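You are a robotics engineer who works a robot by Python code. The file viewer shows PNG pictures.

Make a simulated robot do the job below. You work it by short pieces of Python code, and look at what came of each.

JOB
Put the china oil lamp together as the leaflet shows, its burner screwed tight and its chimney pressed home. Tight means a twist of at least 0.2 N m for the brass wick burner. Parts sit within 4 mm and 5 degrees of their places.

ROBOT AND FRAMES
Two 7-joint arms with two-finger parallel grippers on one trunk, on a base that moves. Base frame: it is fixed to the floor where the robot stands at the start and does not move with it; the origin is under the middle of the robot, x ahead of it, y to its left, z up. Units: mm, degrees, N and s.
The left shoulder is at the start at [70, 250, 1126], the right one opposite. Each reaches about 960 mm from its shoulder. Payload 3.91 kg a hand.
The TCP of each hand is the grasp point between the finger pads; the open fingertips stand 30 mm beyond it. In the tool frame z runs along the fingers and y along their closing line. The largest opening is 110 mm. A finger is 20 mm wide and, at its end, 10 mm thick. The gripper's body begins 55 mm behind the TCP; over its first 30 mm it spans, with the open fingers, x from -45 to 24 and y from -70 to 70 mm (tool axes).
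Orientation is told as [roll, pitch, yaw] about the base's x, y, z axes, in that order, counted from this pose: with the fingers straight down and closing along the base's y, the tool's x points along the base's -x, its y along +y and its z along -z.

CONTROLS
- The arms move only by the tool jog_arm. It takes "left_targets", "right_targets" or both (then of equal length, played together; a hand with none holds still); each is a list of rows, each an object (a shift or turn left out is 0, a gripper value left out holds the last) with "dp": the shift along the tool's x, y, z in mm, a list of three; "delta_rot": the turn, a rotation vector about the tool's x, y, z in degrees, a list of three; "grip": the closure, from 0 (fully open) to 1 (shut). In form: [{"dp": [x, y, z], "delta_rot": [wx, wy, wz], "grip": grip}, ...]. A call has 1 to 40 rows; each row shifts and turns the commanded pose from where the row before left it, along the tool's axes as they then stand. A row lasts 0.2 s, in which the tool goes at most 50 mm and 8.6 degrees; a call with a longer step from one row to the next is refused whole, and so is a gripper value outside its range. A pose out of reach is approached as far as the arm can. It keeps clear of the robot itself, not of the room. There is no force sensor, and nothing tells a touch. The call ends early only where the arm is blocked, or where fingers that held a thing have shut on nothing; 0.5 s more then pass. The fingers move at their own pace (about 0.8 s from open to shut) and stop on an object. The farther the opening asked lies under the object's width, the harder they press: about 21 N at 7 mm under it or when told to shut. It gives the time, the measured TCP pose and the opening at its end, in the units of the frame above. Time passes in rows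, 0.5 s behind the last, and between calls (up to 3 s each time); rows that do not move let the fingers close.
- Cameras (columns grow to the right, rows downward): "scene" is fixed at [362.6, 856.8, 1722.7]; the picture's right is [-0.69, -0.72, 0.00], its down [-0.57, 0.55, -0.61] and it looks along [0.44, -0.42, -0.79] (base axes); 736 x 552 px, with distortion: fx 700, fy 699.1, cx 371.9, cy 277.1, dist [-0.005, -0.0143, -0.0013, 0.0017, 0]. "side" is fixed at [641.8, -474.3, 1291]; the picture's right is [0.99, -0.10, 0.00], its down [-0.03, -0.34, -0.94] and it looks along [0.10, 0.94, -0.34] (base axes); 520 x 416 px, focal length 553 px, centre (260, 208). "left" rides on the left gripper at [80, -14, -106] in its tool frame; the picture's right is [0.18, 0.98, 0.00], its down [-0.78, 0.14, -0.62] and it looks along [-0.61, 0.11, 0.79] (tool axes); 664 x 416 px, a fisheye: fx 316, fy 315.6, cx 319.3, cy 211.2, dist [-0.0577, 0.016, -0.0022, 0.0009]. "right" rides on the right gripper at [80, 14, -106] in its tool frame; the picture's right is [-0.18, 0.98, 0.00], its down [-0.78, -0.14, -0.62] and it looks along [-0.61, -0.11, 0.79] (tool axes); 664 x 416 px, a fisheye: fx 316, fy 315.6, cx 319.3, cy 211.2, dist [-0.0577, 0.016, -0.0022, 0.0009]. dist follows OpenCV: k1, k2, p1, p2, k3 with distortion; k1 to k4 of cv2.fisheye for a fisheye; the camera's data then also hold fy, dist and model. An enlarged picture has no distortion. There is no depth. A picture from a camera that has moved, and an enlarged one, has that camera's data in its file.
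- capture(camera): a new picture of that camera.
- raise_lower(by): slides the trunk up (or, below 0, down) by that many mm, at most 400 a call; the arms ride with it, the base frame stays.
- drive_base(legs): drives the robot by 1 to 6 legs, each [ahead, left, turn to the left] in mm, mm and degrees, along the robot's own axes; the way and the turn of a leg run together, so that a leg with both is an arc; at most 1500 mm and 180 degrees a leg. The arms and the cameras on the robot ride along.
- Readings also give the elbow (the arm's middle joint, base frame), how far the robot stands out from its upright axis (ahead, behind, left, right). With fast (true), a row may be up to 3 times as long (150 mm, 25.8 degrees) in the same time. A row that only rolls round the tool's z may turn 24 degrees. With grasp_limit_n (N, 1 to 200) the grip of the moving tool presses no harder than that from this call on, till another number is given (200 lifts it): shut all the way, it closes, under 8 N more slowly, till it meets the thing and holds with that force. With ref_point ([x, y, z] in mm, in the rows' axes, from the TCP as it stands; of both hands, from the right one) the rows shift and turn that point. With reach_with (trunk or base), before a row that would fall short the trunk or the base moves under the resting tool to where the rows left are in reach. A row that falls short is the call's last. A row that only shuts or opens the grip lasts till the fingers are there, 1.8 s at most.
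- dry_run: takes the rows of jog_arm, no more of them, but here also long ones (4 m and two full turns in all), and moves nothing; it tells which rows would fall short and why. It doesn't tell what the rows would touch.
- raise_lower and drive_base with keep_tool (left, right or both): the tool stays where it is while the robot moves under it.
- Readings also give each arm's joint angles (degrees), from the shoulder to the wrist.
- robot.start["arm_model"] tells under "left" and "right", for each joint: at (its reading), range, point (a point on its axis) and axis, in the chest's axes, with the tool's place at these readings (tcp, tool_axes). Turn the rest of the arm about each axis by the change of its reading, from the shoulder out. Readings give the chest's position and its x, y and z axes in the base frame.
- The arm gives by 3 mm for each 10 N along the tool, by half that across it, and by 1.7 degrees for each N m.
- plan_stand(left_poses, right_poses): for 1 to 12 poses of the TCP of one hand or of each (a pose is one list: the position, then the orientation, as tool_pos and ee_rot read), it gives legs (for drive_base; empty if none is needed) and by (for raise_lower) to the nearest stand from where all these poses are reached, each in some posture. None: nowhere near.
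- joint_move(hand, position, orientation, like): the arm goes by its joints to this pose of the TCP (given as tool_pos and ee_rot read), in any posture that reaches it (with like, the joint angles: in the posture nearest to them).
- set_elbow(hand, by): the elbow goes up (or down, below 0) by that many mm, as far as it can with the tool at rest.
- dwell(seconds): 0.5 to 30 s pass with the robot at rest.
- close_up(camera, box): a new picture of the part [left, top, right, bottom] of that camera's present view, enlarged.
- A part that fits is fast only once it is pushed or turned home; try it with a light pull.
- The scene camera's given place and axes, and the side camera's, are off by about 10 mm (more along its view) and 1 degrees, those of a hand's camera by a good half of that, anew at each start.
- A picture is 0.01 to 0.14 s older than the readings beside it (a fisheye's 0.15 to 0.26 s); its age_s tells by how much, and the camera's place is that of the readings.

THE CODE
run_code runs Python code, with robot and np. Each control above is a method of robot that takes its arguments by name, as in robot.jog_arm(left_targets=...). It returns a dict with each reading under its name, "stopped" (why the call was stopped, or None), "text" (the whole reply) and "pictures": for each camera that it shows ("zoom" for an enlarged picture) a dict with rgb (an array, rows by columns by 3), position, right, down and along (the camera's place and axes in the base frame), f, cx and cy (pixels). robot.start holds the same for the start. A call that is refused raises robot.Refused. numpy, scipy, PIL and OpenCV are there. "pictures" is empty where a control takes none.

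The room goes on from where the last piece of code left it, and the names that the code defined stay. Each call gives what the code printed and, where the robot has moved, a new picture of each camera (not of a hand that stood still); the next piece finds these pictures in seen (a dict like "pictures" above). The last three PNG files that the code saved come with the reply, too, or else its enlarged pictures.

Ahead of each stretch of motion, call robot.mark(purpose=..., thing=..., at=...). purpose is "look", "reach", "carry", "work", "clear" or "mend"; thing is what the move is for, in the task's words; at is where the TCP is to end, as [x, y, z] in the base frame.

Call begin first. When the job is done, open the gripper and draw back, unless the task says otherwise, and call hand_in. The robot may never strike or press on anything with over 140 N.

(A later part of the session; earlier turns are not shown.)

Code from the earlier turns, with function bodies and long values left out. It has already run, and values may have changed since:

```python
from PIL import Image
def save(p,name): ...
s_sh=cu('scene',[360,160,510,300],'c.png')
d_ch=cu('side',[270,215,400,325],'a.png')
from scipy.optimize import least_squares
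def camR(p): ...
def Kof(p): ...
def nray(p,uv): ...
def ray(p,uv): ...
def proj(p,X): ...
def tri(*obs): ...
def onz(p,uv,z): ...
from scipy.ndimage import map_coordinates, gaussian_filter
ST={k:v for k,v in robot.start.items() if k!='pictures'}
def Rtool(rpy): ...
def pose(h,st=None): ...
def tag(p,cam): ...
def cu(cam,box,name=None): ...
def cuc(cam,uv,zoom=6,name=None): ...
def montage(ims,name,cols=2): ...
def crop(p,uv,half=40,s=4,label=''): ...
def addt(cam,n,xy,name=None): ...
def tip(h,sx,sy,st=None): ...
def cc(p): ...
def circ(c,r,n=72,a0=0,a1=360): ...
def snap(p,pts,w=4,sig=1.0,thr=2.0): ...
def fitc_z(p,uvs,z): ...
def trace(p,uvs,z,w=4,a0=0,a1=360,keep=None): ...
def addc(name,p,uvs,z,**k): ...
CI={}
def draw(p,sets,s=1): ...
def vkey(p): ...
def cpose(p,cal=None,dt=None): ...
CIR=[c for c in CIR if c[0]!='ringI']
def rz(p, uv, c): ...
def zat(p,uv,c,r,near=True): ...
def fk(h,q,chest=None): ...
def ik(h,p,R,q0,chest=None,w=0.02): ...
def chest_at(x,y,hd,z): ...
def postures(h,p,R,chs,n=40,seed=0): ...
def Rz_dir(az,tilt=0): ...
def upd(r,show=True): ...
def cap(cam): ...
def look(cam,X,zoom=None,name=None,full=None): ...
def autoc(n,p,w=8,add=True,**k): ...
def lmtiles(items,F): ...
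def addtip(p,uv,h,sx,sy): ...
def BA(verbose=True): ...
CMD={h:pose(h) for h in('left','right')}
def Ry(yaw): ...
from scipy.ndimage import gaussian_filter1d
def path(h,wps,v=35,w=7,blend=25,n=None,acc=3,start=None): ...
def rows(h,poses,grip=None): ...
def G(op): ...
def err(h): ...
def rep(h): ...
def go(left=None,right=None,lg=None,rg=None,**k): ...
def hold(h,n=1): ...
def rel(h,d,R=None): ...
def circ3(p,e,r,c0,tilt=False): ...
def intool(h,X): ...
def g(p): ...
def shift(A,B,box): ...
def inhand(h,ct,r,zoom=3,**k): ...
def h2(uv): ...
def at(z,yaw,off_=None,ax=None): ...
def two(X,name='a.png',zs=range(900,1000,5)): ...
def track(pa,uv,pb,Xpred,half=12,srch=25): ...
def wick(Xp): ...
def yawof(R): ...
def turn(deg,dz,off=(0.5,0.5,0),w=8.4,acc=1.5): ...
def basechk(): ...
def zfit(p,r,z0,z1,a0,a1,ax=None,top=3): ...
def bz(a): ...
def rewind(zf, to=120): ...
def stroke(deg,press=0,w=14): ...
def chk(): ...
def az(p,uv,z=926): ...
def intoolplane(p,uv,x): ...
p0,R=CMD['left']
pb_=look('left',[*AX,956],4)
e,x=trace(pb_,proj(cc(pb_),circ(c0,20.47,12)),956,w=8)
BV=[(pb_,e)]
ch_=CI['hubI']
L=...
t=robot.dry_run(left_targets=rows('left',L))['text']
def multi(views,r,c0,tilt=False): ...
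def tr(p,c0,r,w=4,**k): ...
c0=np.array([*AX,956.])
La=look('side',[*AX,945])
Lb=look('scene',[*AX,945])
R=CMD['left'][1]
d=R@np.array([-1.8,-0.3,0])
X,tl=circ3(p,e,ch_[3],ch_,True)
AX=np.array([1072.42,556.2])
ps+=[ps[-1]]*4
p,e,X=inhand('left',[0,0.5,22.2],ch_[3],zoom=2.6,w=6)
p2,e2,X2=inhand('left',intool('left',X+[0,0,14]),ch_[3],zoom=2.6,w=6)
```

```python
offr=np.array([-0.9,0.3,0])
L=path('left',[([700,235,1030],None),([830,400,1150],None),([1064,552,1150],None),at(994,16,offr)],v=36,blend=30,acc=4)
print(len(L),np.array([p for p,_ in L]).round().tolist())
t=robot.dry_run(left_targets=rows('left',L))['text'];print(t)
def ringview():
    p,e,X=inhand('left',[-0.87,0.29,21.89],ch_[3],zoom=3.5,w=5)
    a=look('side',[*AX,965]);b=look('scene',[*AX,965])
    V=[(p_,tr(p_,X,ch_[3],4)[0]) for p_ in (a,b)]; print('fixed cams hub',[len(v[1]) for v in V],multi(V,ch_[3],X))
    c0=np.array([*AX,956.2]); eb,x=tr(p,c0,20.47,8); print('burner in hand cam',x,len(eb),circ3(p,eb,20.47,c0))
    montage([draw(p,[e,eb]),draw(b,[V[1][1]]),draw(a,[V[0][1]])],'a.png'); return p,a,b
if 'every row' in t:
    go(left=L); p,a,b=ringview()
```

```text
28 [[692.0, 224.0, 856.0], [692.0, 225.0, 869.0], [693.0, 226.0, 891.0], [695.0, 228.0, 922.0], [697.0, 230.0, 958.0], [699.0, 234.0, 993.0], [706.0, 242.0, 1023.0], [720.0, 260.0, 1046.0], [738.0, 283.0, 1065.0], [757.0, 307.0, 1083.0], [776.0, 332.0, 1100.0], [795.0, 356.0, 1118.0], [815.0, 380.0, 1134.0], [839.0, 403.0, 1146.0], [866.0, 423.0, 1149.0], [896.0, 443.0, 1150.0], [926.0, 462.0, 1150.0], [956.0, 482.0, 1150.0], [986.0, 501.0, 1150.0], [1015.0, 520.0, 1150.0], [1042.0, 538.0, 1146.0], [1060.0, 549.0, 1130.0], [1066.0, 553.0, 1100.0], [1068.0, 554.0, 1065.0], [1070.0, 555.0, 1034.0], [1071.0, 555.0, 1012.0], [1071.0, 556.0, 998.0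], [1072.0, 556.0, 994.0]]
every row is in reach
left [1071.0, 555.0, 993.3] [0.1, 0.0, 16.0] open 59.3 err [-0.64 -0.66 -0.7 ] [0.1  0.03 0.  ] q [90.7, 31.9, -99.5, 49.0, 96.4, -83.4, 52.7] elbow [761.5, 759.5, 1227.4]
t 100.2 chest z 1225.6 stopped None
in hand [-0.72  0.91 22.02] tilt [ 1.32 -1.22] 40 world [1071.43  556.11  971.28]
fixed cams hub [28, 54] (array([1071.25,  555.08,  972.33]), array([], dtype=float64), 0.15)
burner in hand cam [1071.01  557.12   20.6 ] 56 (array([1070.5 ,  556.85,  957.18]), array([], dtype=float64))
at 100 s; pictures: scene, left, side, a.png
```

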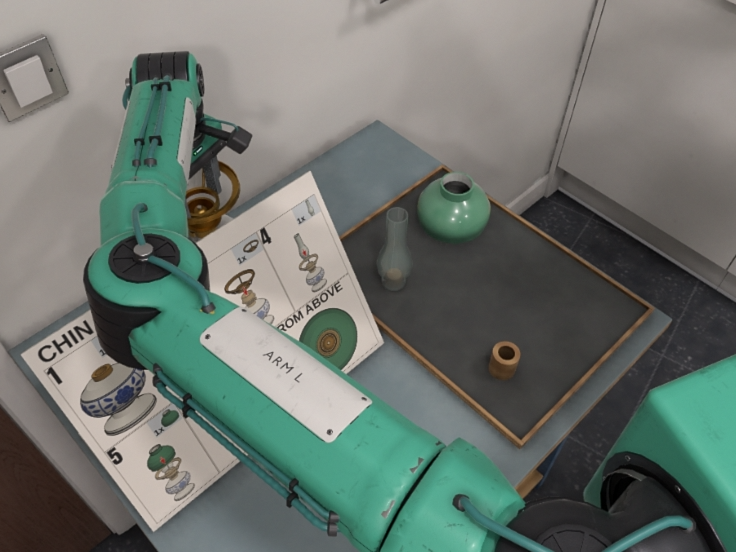

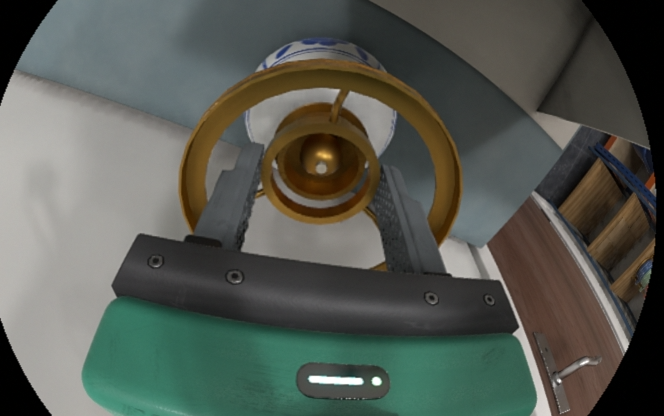

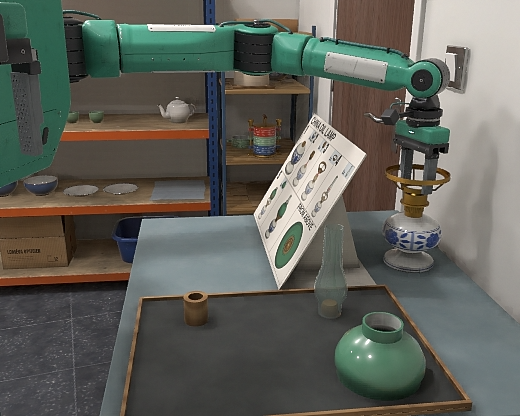

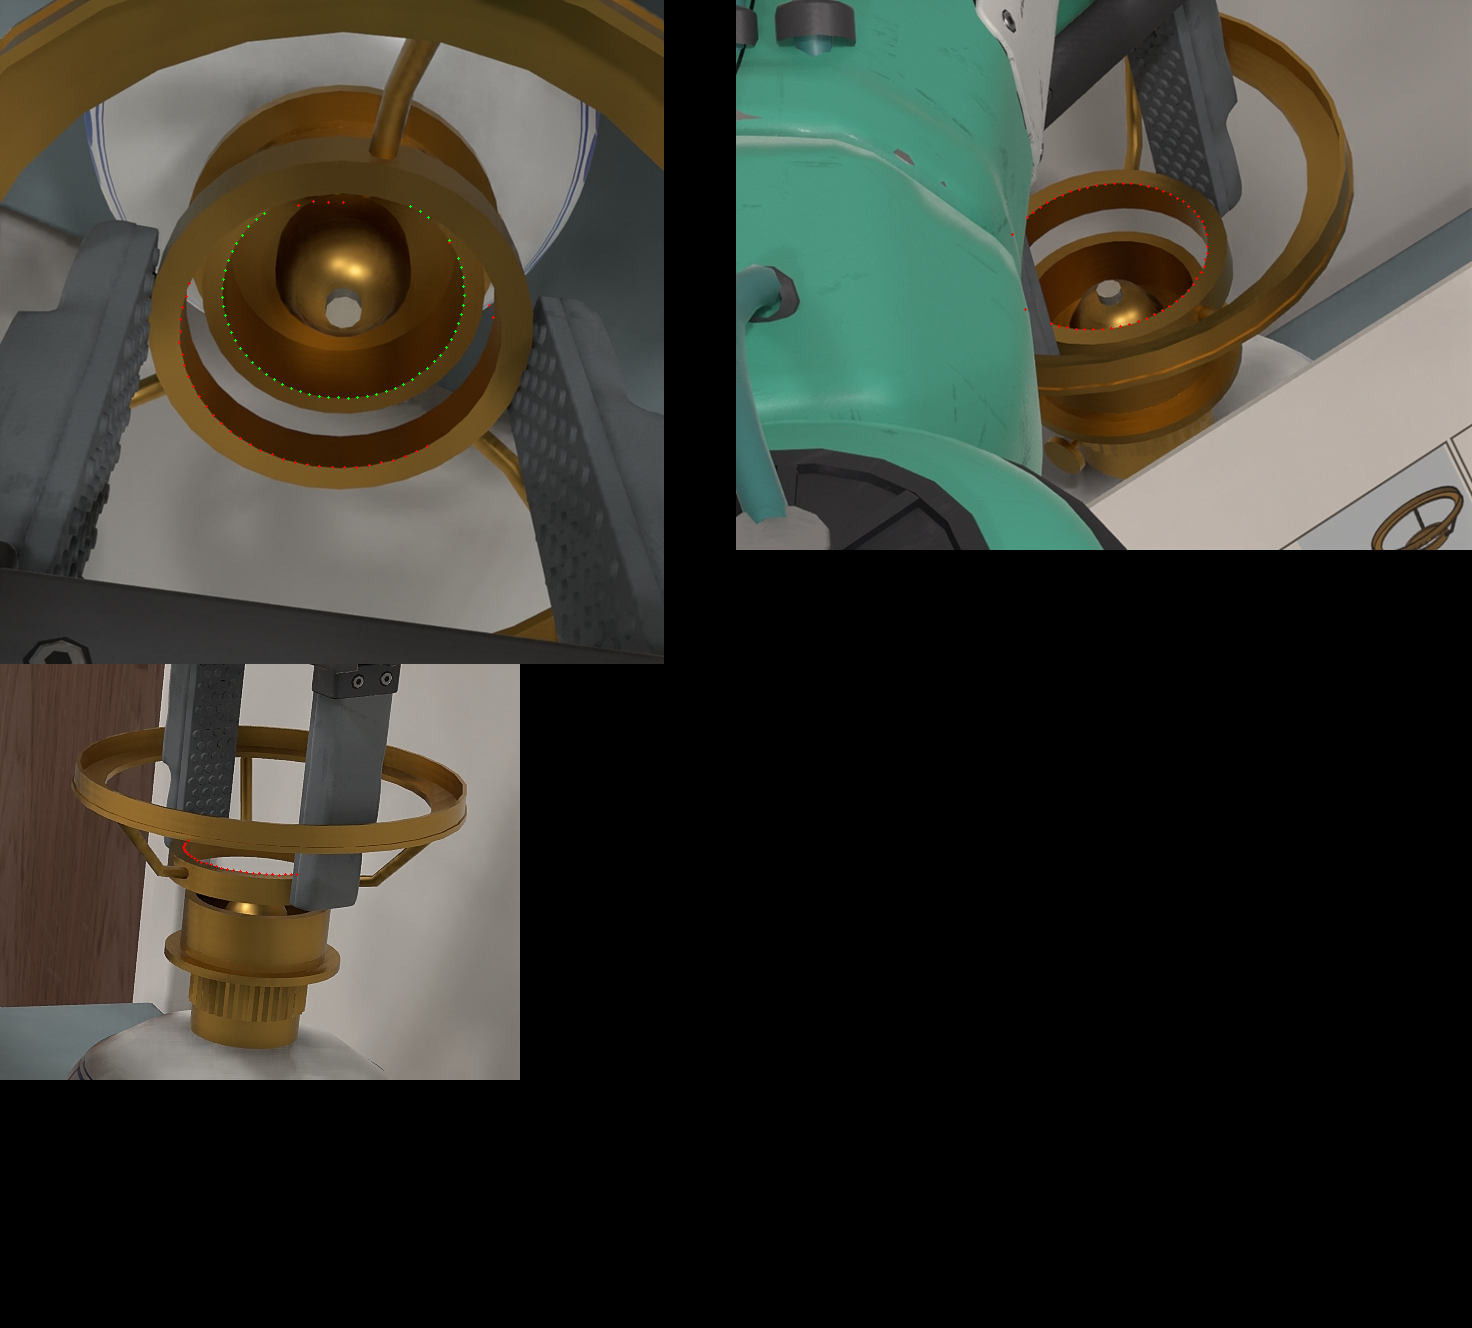

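```python
def lat(p,uv,ax=None):
    """signed lateral distance (to the picture's right) of a ray from the vertical axis, and its height there"""
    ax=AX if ax is None else ax; o,d=ray(cc(p),uv); t=((ax-o[:2])@d[:2])/(d[:2]@d[:2]); X=o+t*d; n=np.array([d[1],-d[0]])/np.hypot(*d[:2])
    return np.array([(X[:2]-ax)@n,X[2]])
def sil(p,z0,z1,r,dr=4,ax=None,top=2):
    """silhouette edges of a vertical cylinder: lateral offsets left/right"""
    ax=AX if ax is None else ax; q=cc(p); d=ax-q['position'][:2]; D=np.linalg.norm(d); d/=D; n=np.array([d[1],-d[0]]); im=gaussian_filter(np.asarray(p['rgb']).astype(float),(.7,.7,0)); out=[]
    for s in(-1,1):
        ls=s*r+np.arange(-dr,dr,.05); V=[]
        for l in ls:
            sn=l/D; P=ax+l*(n*np.sqrt(1-sn*sn)-d*sn)
            uv=proj(q,[[*P,z] for z in np.linspace(z0,z1,30)]); V.append(np.stack([map_coordinates(im[...,k],[uv[:,1],uv[:,0]],order=1) for k in range(3)],1))
        Gd=gaussian_filter1d(np.linalg.norm(np.gradient(np.array(V),axis=0).mean(1),axis=1),2)
        pk=sorted([i for i in range(1,len(ls)-1) if Gd[i]>Gd[i-1] and Gd[i]>=Gd[i+1]],key=lambda i:-Gd[i])[:top]
        out.append([(round(float(ls[i]),2),round(float(Gd[i]),1)) for i in pk])
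    return out,'mid',round((out[0][0][0]+out[1][0][0])/2,2),'dir',n
print('ring rim',sil(a,994,999,62.5)); print('gallery',sil(a,942,950,24))
print('hub bottom',zfit(a,30,958,968,200,262,ax=AX+[-.5,-1.3]),'gallery top',zfit(a,23.95,952,960,215,280))
eh,x=trace(p,[(181,335),(340,194),(502,335),(340,467),(230,432),(450,432)],971.4,w=2.5); Xh,tl=circ3(p,eh,ch_[3],np.array([*AX,971.4]),True); print(len(eh),Xh,tl,intool('left',Xh))
eo,x=trace(p,[(205,300),(240,375),(343,413),(440,380),(483,300)],956.2,w=2.5,keep=lambda q:q[1]>270); print('gallery outer',x,len(eo))
print('wick',[onz(cc(p),(343.5,312),z) for z in (959.2,960.2)])
```

```text
ring rim ([[(-64.15, 2.7), (-61.9, 1.4)], [(62.6, 3.0), (60.55, 3.0)]], 'mid', -0.78, 'dir', array([ 0.92, -0.38]))
gallery ([[(-23.95, 7.4), (-26.2, 2.1)], [(23.95, 9.8), (20.35, 0.2)]], 'mid', 0.0, 'dir', array([ 0.92, -0.38]))
hub bottom [(963.05, 2.8), (960.2, 1.0), (959.5, 0.91)] gallery top [(957.6, 1.16), (957.05, 0.97), (956.15, 0.6)]
66 [1069.42  555.71  973.36] [-0.08  0.09] [ 1.33  1.08 19.94]
gallery outer [1070.96  557.1    24.1 ] 41
wick [array([1071.49,  557.46,  959.2 ]), array([1070.97,  557.18,  960.2 ])]
at 100 s; pictures: none, as the robot has not moved
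```

```python
go(left=path('left',[rel('left',[1.15,1.1,-5.3])],v=3,acc=1))
def ringfix(z):
    a=look('side',[*AX,965]);b=look('scene',[*AX,965]); X=np.array([*AX,z])
    V=[(p_,tr(p_,X,ch_[3],5)[0]) for p_ in (a,b)]; M=multi(V,ch_[3],X); print('fixed cams hub',[len(v[1]) for v in V],M,M[0][:2]-AX); print('ring rim',sil(a,z+22,z+27,63)[2])
    montage([draw(b,[V[1][1]]),draw(a,[V[0][1]])],'a.png'); return M[0]
Xh=ringfix(967)
```

```text
left [1071.8, 556.4, 988.2] [0.1, 0.0, 16.0] open 59.3 err [-0.99 -0.36 -0.5 ] [0.1  0.03 0.  ] q [90.1, 31.7, -99.4, 48.3, 96.2, -83.1, 52.2] elbow [757.8, 758.3, 1223.8]
t 101.2 chest z 1225.6 stopped None
fixed cams hub [19, 46] (array([1072.83,  556.93,  967.48]), array([], dtype=float64), 0.43) [0.41 0.73]
ring rim 0.07
at 101 s; pictures: scene, left, side, a.png
```

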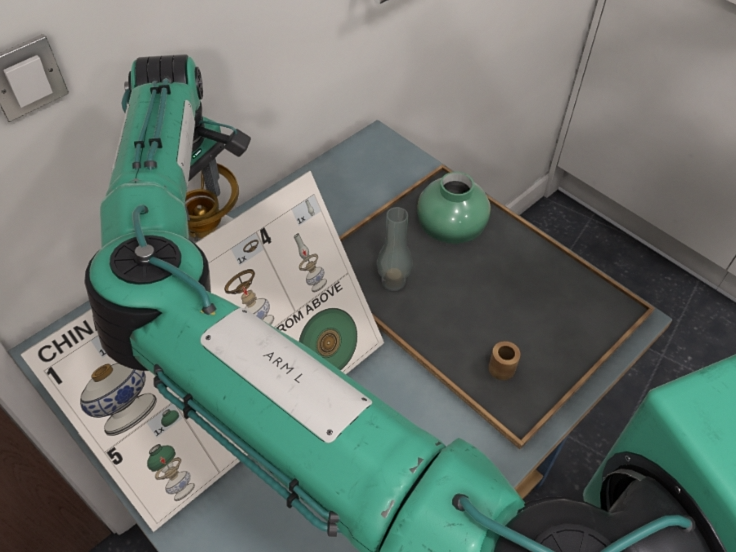

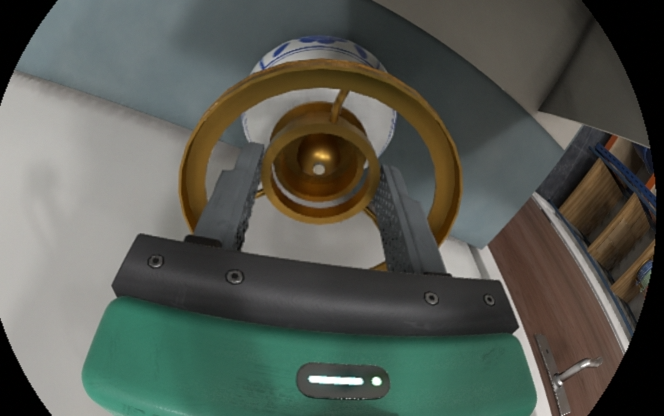

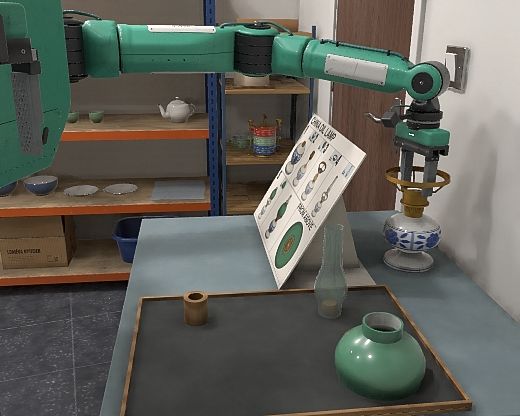

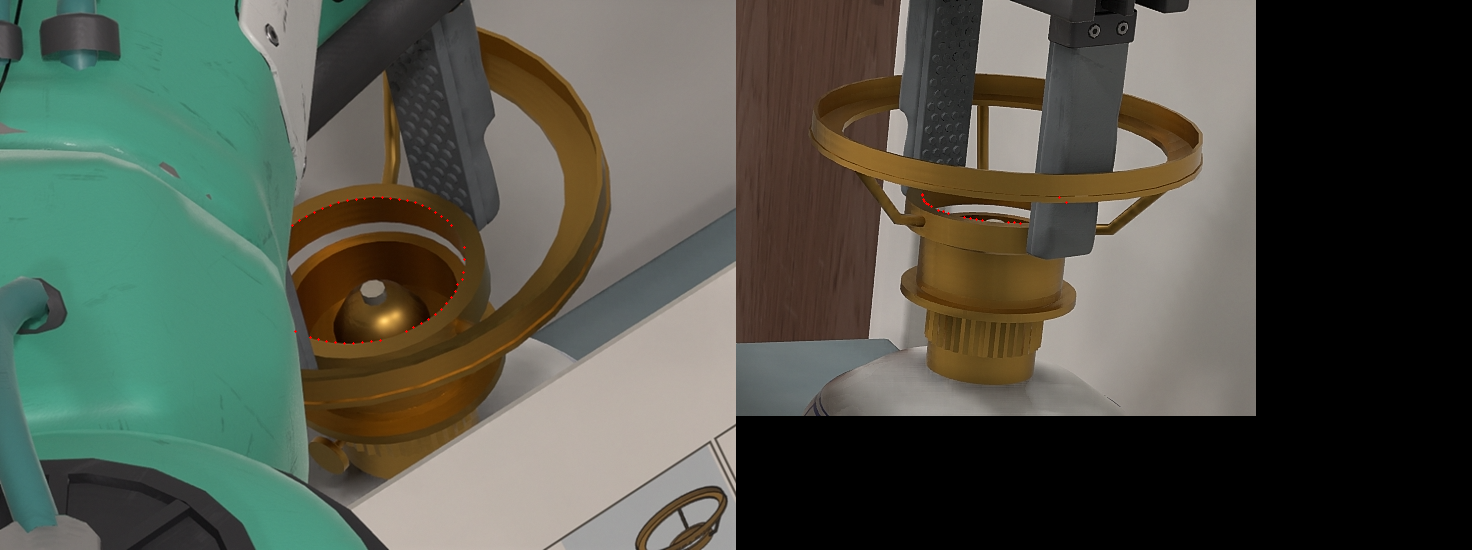

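```python
p0,R=CMD['left']
go(left=[(p0+d,R) for d in np.array([[-.3,-.6,-1],[-.3,-.6,-3.5],[-.3,-.6,-6]])])
Xh=ringfix(961.5)
if err('left')[0][2]<1.8 and Xh[2]<963:
    go(left=path('left',[rel('left',[0,0,-15.8])],v=5,acc=1.5))
    Xh=ringfix(946)
```

```text
left [1072.8, 555.1, 983.8] [0.1, 0.0, 16.0] open 59.3 err [ 0.31 -1.06  1.1 ] [0.1  0.03 0.  ] q [89.7, 31.6, -99.3, 48.2, 96.1, -82.7, 52.2] elbow [760.0, 761.4, 1218.3]
t 102.2 chest z 1225.6 stopped None
fixed cams hub [25, 47] (array([1072.69,  556.25,  961.91]), array([], dtype=float64), 0.18) [0.27 0.05]
ring rim 0.4
left [1071.4, 554.0, 969.7] [0.2, 0.0, 16.0] open 59.3 err [-1.09 -2.16  2.8 ] [0.19 0.06 0.  ] q [88.3, 31.4, -99.1, 47.9, 95.5, -81.6, 52.3] elbow [762.4, 758.5, 1213.3]
t 103.9 chest z 1225.6 stopped None
fixed cams hub [16, 33] (array([1072.77,  555.61,  945.53]), array([], dtype=float64), 2.44) [ 0.35 -0.59]
ring rim -1.2
at 104 s; pictures: scene, left, side, a.png
```

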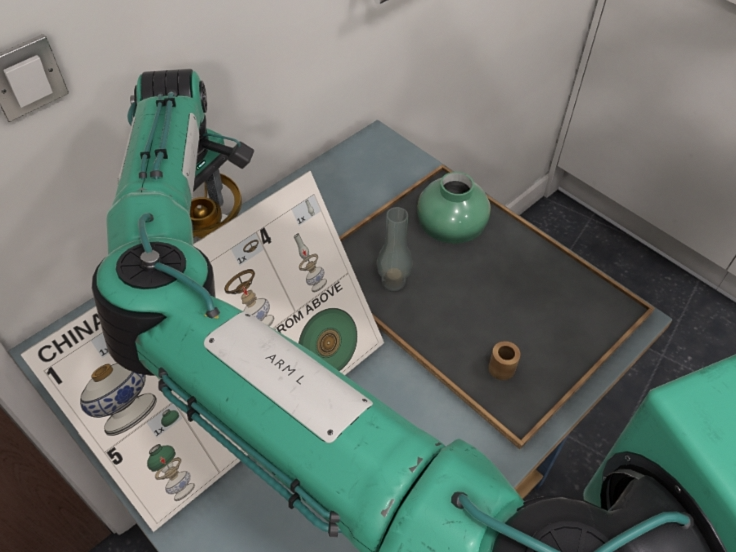

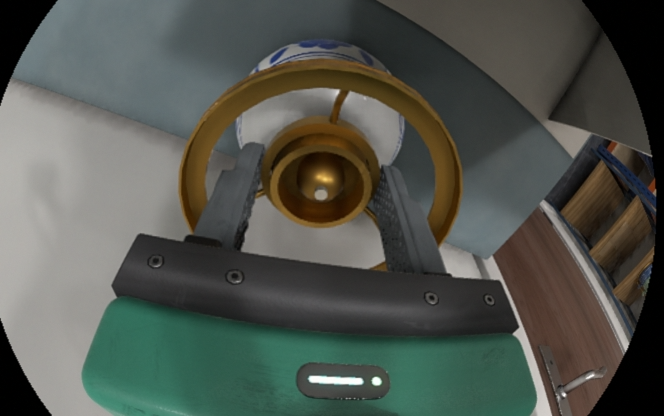

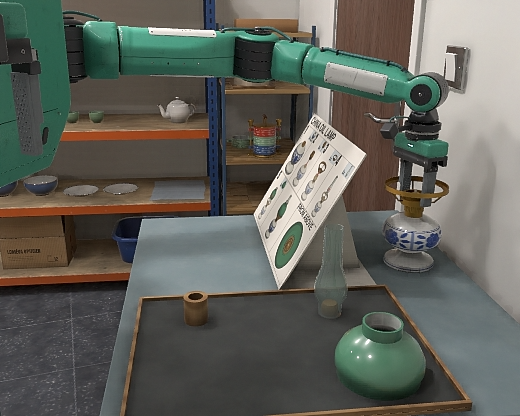

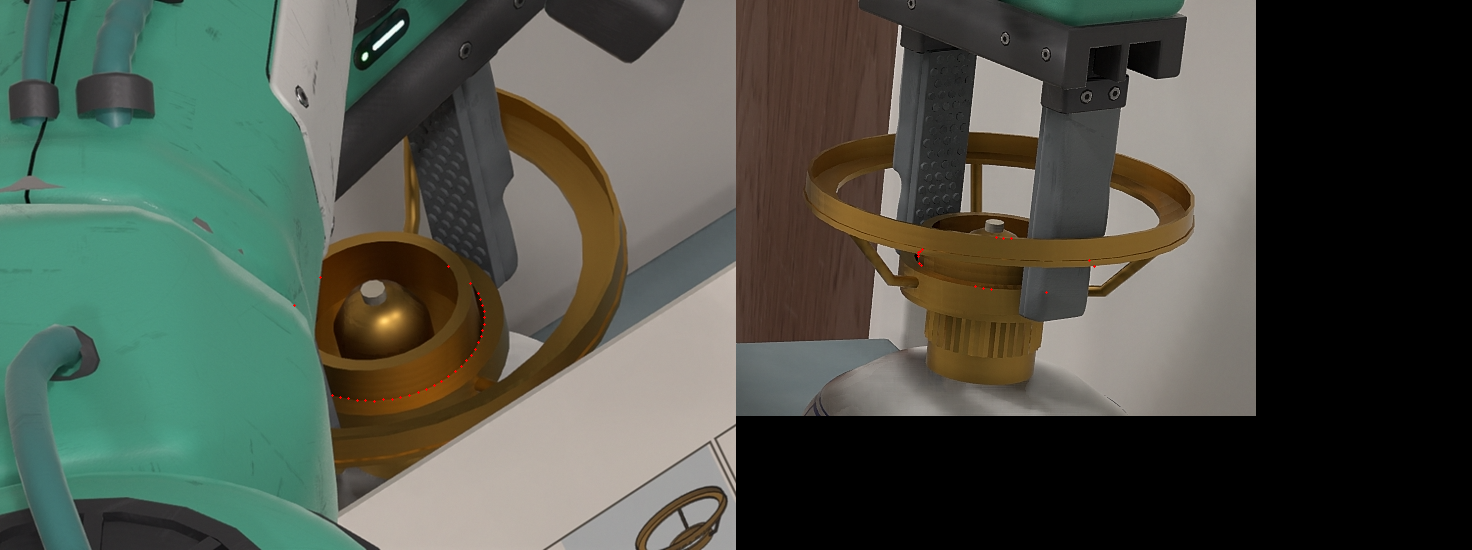

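```python
ch,er=tri((cc(s_sh),(220,215)),(cc(d_ch),(257,46)));print('chimney top',ch,er)
robot.mark(purpose='clear',thing='shade ring',at=[1072,556,1030])
p0,R=CMD['left']
go(left=[(p0+[0,0,z],R) for z in (1,1,1.5,3,9,20,35,50,60)],lg={1:G(67)})
pr_=look('left',[*AX,960],2.4); La=look('side',[*AX,955]); print('ring',sil(La,968,973,63),'hub bottom',zfit(La,30,932,948,215,280))
L=path('left',[([1064,552,1150],Ry(10)),([900,400,1155],Ry(3)),([ch[0],ch[1],1110],Ry(0)),([ch[0],ch[1],1025],None)],v=40,blend=28)
print(len(L),np.array([p for p,_ in L]).round().tolist())
t=robot.dry_run(left_targets=rows('left',L))['text'];print(t)
if 'every row' in t:
    robot.mark(purpose='reach',thing='chimney',at=[float(ch[0]),float(ch[1]),940])
    go(left=L,lg={4:G(54)})
    p=look('left',ch,4); save(p,'a.png'); montage([pr_,La],'b.png'); print(proj(cc(p),circ(ch,16,4)))
```

```text
chimney top [855.35 353.46 966.86] [0.2, 0.2]
left [1070.8, 555.9, 1026.2] [0.3, 0.0, 16.0] open 67.3 err [-1.69 -0.26 -0.7 ] [0.29 0.08 0.  ] q [92.4, 32.2, -97.1, 49.3, 95.2, -86.9, 52.8] elbow [757.4, 762.5, 1238.3]
t 106.3 chest z 1225.6 stopped None
ring ([[(-64.4, 2.7), (-63.55, 1.3)], [(60.45, 3.4), (62.6, 1.8)]], 'mid', -1.98, 'dir', array([ 0.92, -0.38])) hub bottom [(946.0, 2.36), (934.45, 1.41), (947.6, 1.27)]
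16 [[1072.0, 556.0, 1033.0], [1071.0, 555.0, 1053.0], [1068.0, 554.0, 1086.0], [1064.0, 551.0, 1122.0], [1050.0, 539.0, 1145.0], [1025.0, 516.0, 1151.0], [996.0, 489.0, 1152.0], [967.0, 462.0, 1153.0], [939.0, 436.0, 1154.0], [911.0, 409.0, 1151.0], [886.0, 385.0, 1138.0], [866.0, 365.0, 1115.0], [857.0, 355.0, 1083.0], [855.0, 354.0, 1051.0], [855.0, 353.0, 1032.0], [855.0, 353.0, 1025.0]]
every row is in reach
left [854.6, 351.7, 1024.3] [0.1, 0.1, 0.1] open 54.3 err [-0.75 -1.76 -0.7 ] [0.1 0.1 0.1] q [94.1, 25.0, -97.4, 84.9, 94.3, -84.7, 79.6] elbow [765.0, 707.8, 1251.4]
t 109.9 chest z 1226.4 stopped None
[[311.54 441.8 ]
 [422.72 376.96]
 [349.68 270.07]
 [234.59 343.48]]
at 110 s; pictures: scene, left, side, a.png, b.png
```

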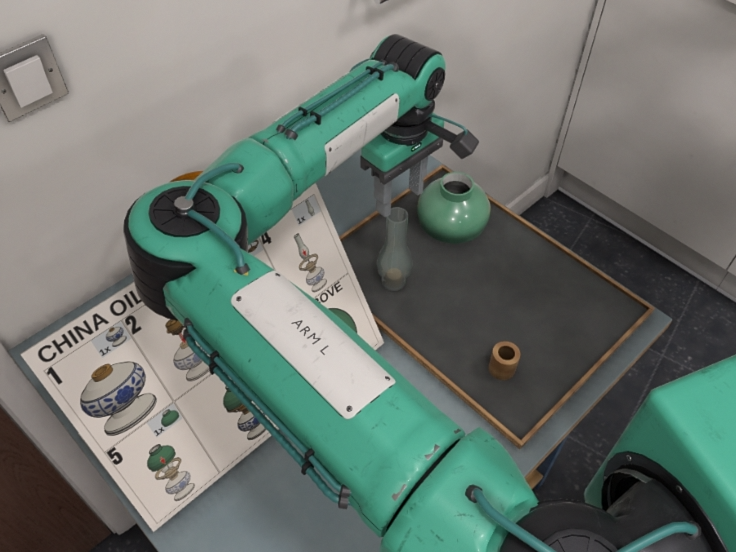

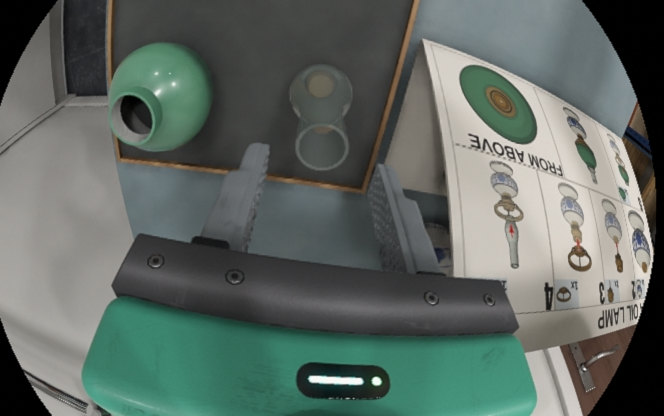

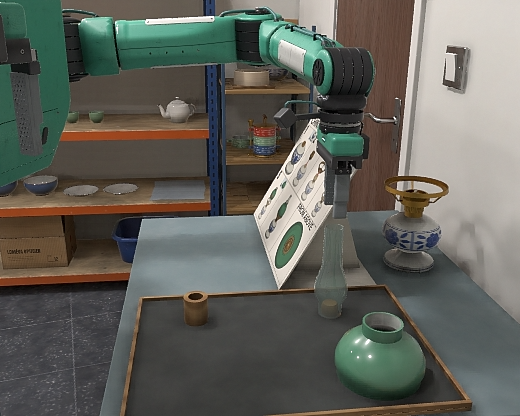

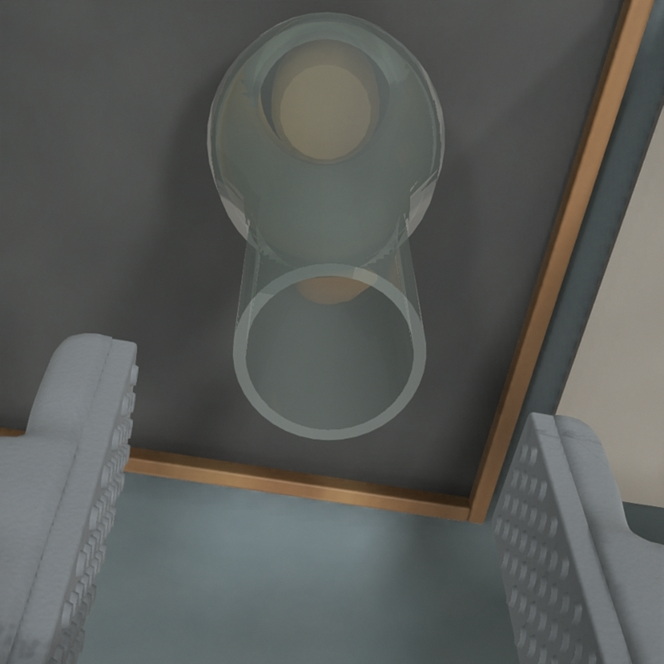

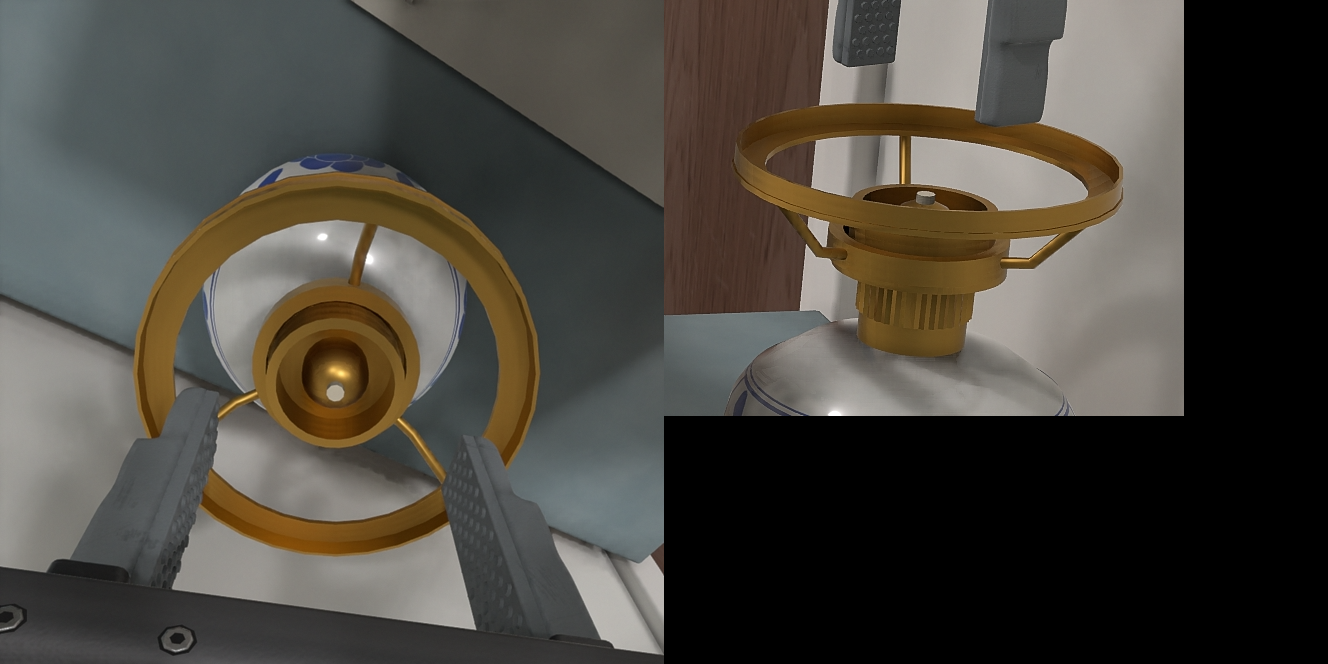

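```python
e,x=trace(p,[(233,351),(330,264),(426,351),(330,440)],966.8,w=3); print(x,len(e))
e_s,xs=trace(s_sh,[(177,214),(218,185),(263,217),(222,247)],966.8,w=2); print(xs,len(e_s))
rch=xs[2]; X,tl=circ3(p,e,rch,ch,True); print(X,tl,intool('left',X))
p2=look('left',CI['shadeO'][:3],4); autoc('shadeO',p2,w=5)
tg=np.array([(x[0]+xs[0])/2,(x[1]+xs[1])/2-0.4,941])
go(left=path('left',[(tg-err('left')[0]*np.array([.4,.4,0]),None)],v=22))
p,e,X=inhand('left',[0,0.4,-25.5],rch,zoom=4,w=6)
a=look('side',ch-[0,0,70],3.2); montage([draw(p,[e]),a],'a.png')
```

```text
[854.62 353.23  16.06] 70
[855.61 353.67  16.02] 68
[854.4  353.18 967.25] [ 0.07 -0.  ] [ 0.1   1.38 57.05]
shadeO left 40 [887.95 177.75  26.63] d [ 0.46 -0.45 -1.39]
left [855.0, 352.1, 941.4] [0.1, 0.1, 0.1] open 54.3 err [-0.41 -1.65  0.4 ] [0.1 0.1 0.1] q [88.2, 24.3, -100.9, 83.2, 89.8, -78.3, 79.3] elbow [761.8, 707.0, 1211.6]
t 111.8 chest z 1224.2 stopped None
in hand [ -0.3    0.56 -24.67] tilt [-0.73 -0.5 ] 18 world [855.34 352.62 966.07]
at 112 s; pictures: scene, left, side, a.png
```

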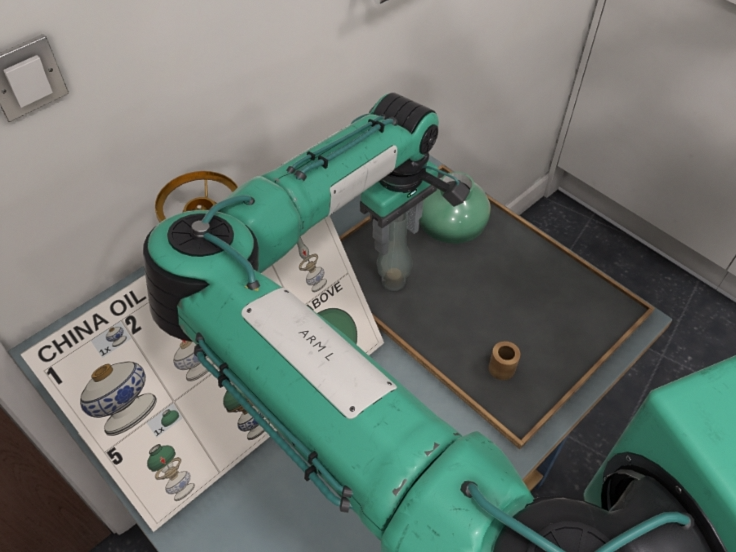

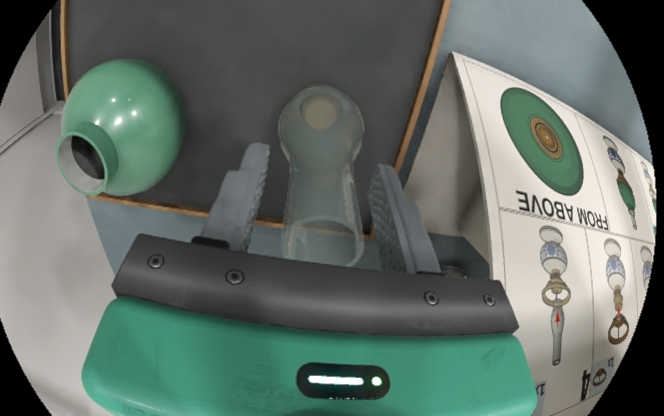

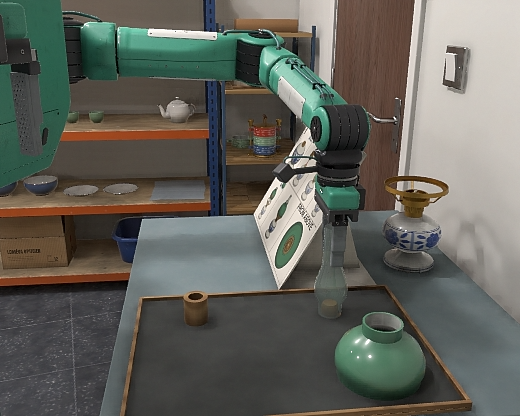

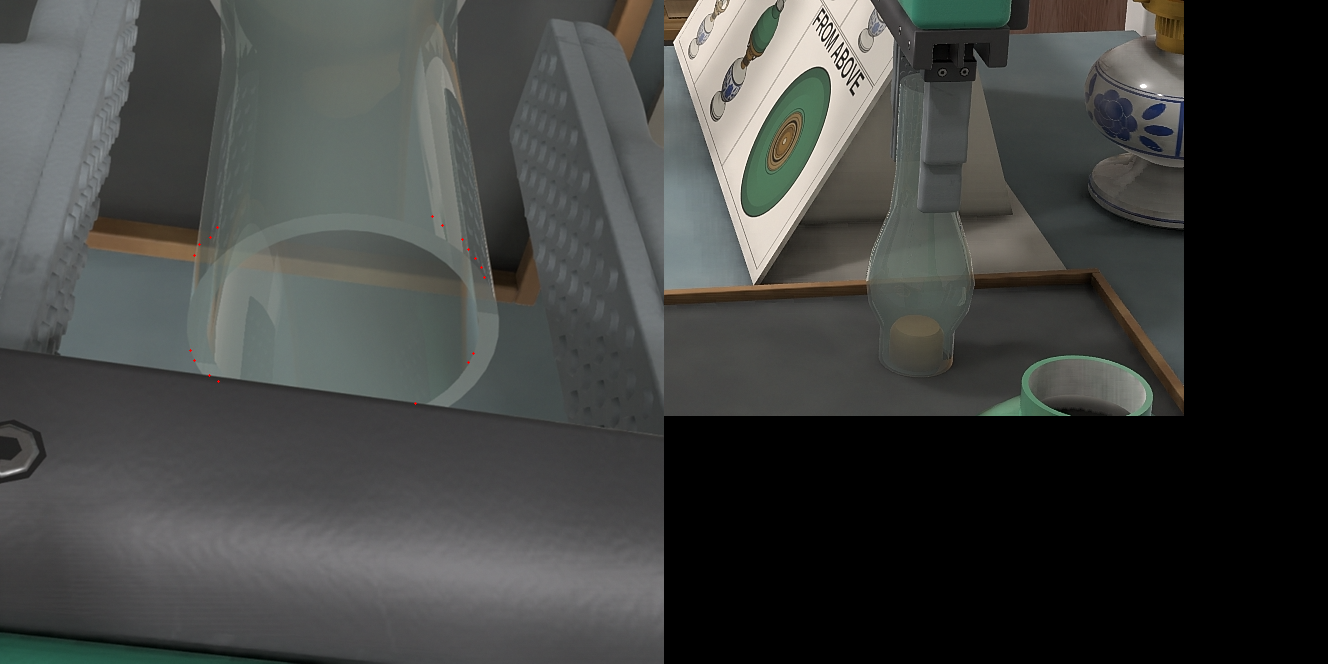

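```python
CIR.pop()
go(left=hold('left',3),lg={0:1.0})
assert 27<ST['left_opening']<35
robot.mark(purpose='carry',thing='chimney',at=[1072,556,1075])
go(left=path('left',[rel('left',[0,0,36])],v=12,acc=2))
t,R=pose('left'); Xb=t+R@[0,0,134]
a=look('side',Xb+[0,0,30],6);b=look('scene',Xb+[0,0,30],6);p=look('left',Xb+[0,0,40],5)
montage([draw(q,[proj(cc(q),circ(Xb,20,24))]) for q in (p,b,a)],'a.png')
```

```text
left [854.7, 351.9, 941.4] [0.1, 0.0, 0.1] open 32.9 err [-0.71 -1.85  0.4 ] [0.1 0.  0.1] q [88.2, 24.3, -100.9, 83.4, 89.6, -78.2, 79.5] elbow [761.8, 707.0, 1211.6]
t 112.8 chest z 1224.2 stopped None
left [855.3, 351.7, 976.2] [0.0, 0.0, 0.1] open 32.9 err [-0.11 -2.05 -0.8 ] [0.  0.  0.1] q [90.5, 24.9, -98.9, 84.6, 91.2, -81.2, 79.7] elbow [764.8, 709.0, 1223.6]
t 114.1 chest z 1224.2 stopped None
at 114 s; pictures: scene, left, side, a.png
```

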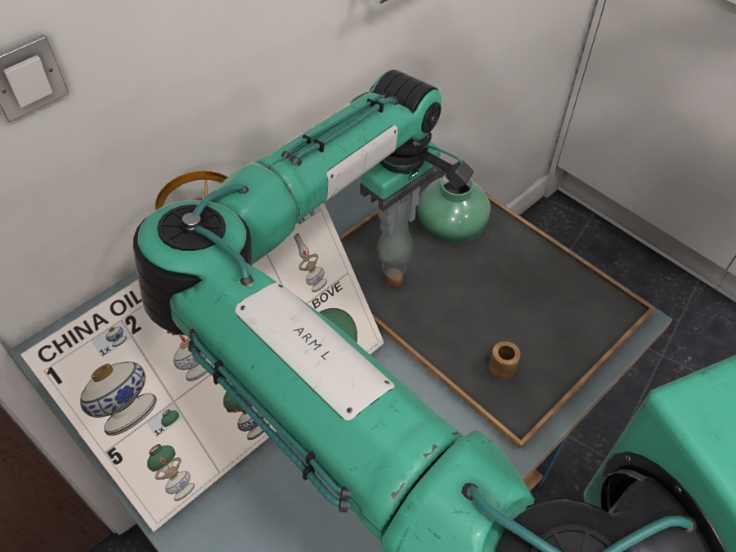

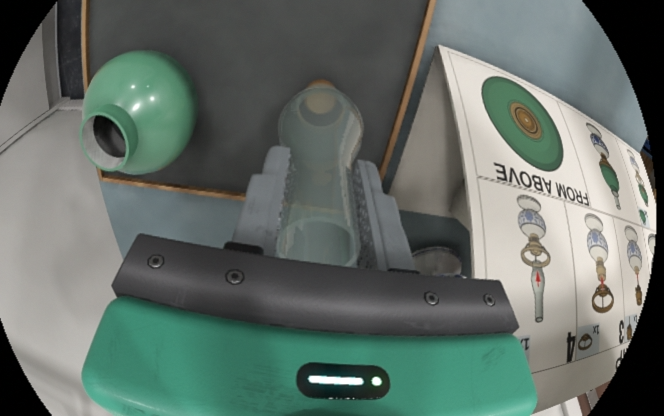

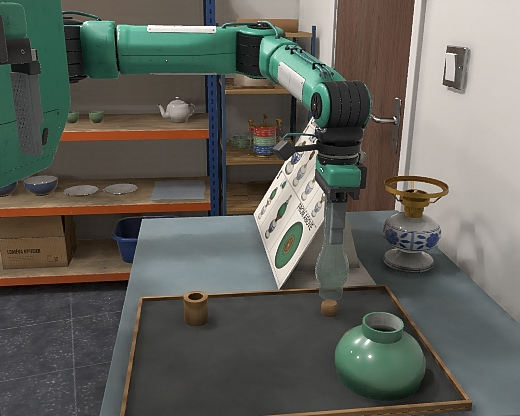

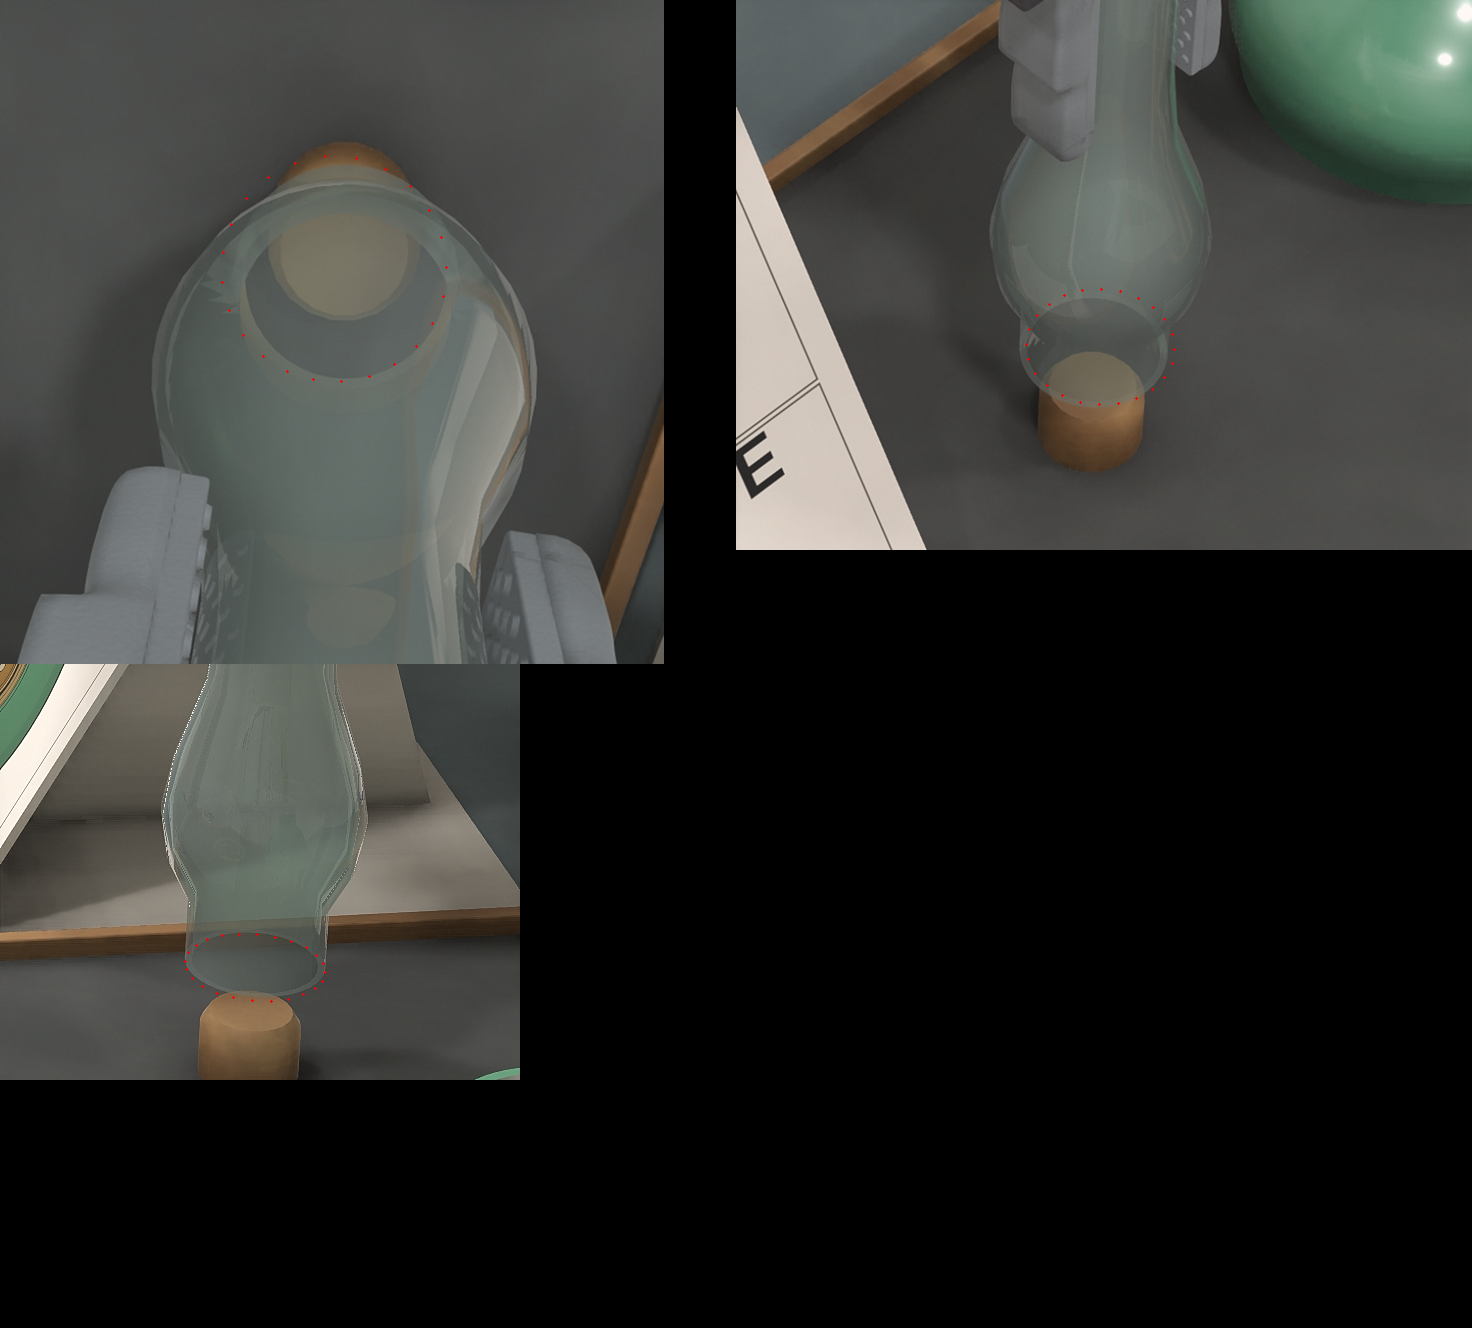

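```python
ea=np.array([(185,297),(195,315),(220,328),(256,333),(290,331),(315,319),(325,303)],float)
eb=np.array([(284,350),(293,379),(320,401),(357,408),(395,400),(421,381),(431,352)],float)
M=multi([(a,ea),(b,eb)],20.1,Xb); print(M,intool('left',M[0])); Xf=M[0]
for q in (a,b): print('foot',sil(q,Xf[2]+2,Xf[2]+10,20,dr=2.5,ax=Xf[:2]))
for q in (a,b,p): print('bulge',sil(q,Xf[2]+42,Xf[2]+50,28.8,dr=2.5,ax=Xf[:2]))
a2=look('side',Xf+[0,0,120],6);b2=look('scene',Xf+[0,0,120],6);p2=look('left',Xf+[0,0,130],3)
for q in (a2,b2,p2): print('tube',sil(q,Xf[2]+108,Xf[2]+150,16,dr=2.5,ax=Xf[:2]))
eh,x=trace(p,[(245,285),(347,379),(449,285),(275,350),(420,350)],Xf[2],w=3,keep=lambda q:q[1]>280); print('inner foot, hand cam',x,len(eh),intool('left',np.r_[x[:2],Xf[2]]))
Pch=(p,eh,x,Xf.copy())
montage([a2,b2,p2],'a.png',3)
```

```text
(array([855.88, 353.91, 842.07]), array([], dtype=float64), 0.36) [ -0.58   2.21 134.13]
foot ([[(-20.15, 4.7), (-19.35, 0.9)], [(19.95, 6.9), (19.35, 3.8)]], 'mid', -0.1, 'dir', array([ 0.97, -0.25]))
foot ([[(-19.9, 4.2), (-17.95, 1.0)], [(20.05, 1.9), (17.95, 1.2)]], 'mid', 0.08, 'dir', array([-0.72, -0.69]))
bulge ([[(-28.5, 7.2), (-27.65, 4.2)], [(28.9, 3.5), (27.95, 1.7)]], 'mid', 0.2, 'dir', array([ 0.97, -0.25]))
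bulge ([[(-28.55, 3.3), (-27.7, 1.6)], [(29.2, 1.6), (27.15, 1.0)]], 'mid', 0.32, 'dir', array([-0.72, -0.69]))
bulge ([[(-28.55, 8.3), (-27.4, 4.2)], [(29.25, 4.7), (27.25, 3.0)]], 'mid', 0.35, 'dir', array([ 0.2 , -0.98]))
tube ([[(-15.35, 7.1), (-16.0, 6.4)], [(16.6, 2.2), (14.85, 1.4)]], 'mid', 0.63, 'dir', array([ 0.97, -0.25]))
tube ([[(-14.75, 0.5), (-15.4, 0.3)], [(15.6, 2.5), (16.6, 1.3)]], 'mid', 0.42, 'dir', array([-0.72, -0.69]))
tube ([[(-14.9, 2.7), (-16.45, 1.0)], [(17.35, 6.6), (16.55, 1.2)]], 'mid', 1.23, 'dir', array([ 0.2 , -0.98]))
inner foot, hand cam [856.29 354.07  18.02] 37 [ -1.     2.37 134.13]
at 114 s; pictures: none, as the robot has not moved
```

```python
Rc=Rtool([-0.45,0,0]); fo=np.array([-0.7,2.2,134.1]); tg=np.r_[AX,965.5]-Rc@fo+[0.3,0.6,0]
L=path('left',[([868,354,1040],None),([1008,395,1132],None),([1071,550,1136],Rc),(tg,Rc)],v=30,blend=16,acc=4)
print(len(L),np.array([p for p,_ in L]).round().tolist())
t=robot.dry_run(left_targets=rows('left',L))['text'];print(t)
def chview():
    t,R=pose('left'); Xf=t+R@fo
    a=look('side',[*AX,985],6);b=look('scene',[*AX,985],6);p=look('left',[*AX,975],6)
    print('pred foot',Xf)
    for q in (a,b): print('foot',sil(q,Xf[2]+2,Xf[2]+14,20,dr=3))
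    for q in (a,b,p): print('bulge',sil(q,Xf[2]+42,Xf[2]+50,28.8,dr=3))
    montage([p,b],'a.png'); Image.fromarray(draw(a,[proj(cc(a),[[*AX,z] for z in range(920,1060,6)])],2)).save('b.png'); return a,b,p,Xf
if 'every row' in t:
    go(left=L); a,b,p,Xf=chview()
```

```text
19 [[856.0, 354.0, 981.0], [858.0, 354.0, 991.0], [862.0, 354.0, 1009.0], [869.0, 355.0, 1033.0], [888.0, 360.0, 1053.0], [911.0, 367.0, 1068.0], [935.0, 374.0, 1084.0], [959.0, 381.0, 1100.0], [983.0, 388.0, 1115.0], [1004.0, 399.0, 1128.0], [1018.0, 421.0, 1133.0], [1030.0, 448.0, 1133.0], [1041.0, 475.0, 1134.0], [1052.0, 502.0, 1135.0], [1063.0, 529.0, 1135.0], [1069.0, 547.0, 1128.0], [1071.0, 553.0, 1114.0], [1072.0, 555.0, 1103.0], [1072.0, 556.0, 1100.0]]
every row is in reach
left [1071.1, 555.9, 1099.6] [-0.3, -0.2, 0.3] open 32.9 err [-0.92  0.25 -0.01] [ 0.15 -0.2   0.3 ] q [97.2, 32.1, -94.8, 48.6, 95.4, -92.8, 36.6] elbow [758.3, 762.9, 1267.9]
t 118.2 chest z 1225.8 stopped None
pred foot [1072.26  557.4   965.49]
foot ([[(-18.2, 2.1), (-18.65, 2.1)], [(19.35, 3.7), (21.45, 2.7)]], 'mid', 0.58, 'dir', array([ 0.92, -0.38]))
foot ([[(-18.7, 1.5), (-19.85, 1.5)], [(20.3, 1.9), (17.95, 1.3)]], 'mid', 0.8, 'dir', array([-0.4 , -0.92]))
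bulge ([[(-27.45, 5.2), (-26.25, 1.7)], [(27.85, 3.1), (30.15, 1.8)]], 'mid', 0.2, 'dir', array([ 0.92, -0.38]))
bulge ([[(-26.25, 1.8), (-30.85, 0.8)], [(28.4, 3.4), (26.4, 2.7)]], 'mid', 1.07, 'dir', array([-0.4 , -0.92]))
bulge ([[(-28.4, 5.2), (-26.45, 4.0)], [(29.9, 6.0), (28.3, 3.5)]], 'mid', 0.75, 'dir', array([ 0.19, -0.98]))
at 118 s; pictures: scene, left, side, a.png, b.png
```

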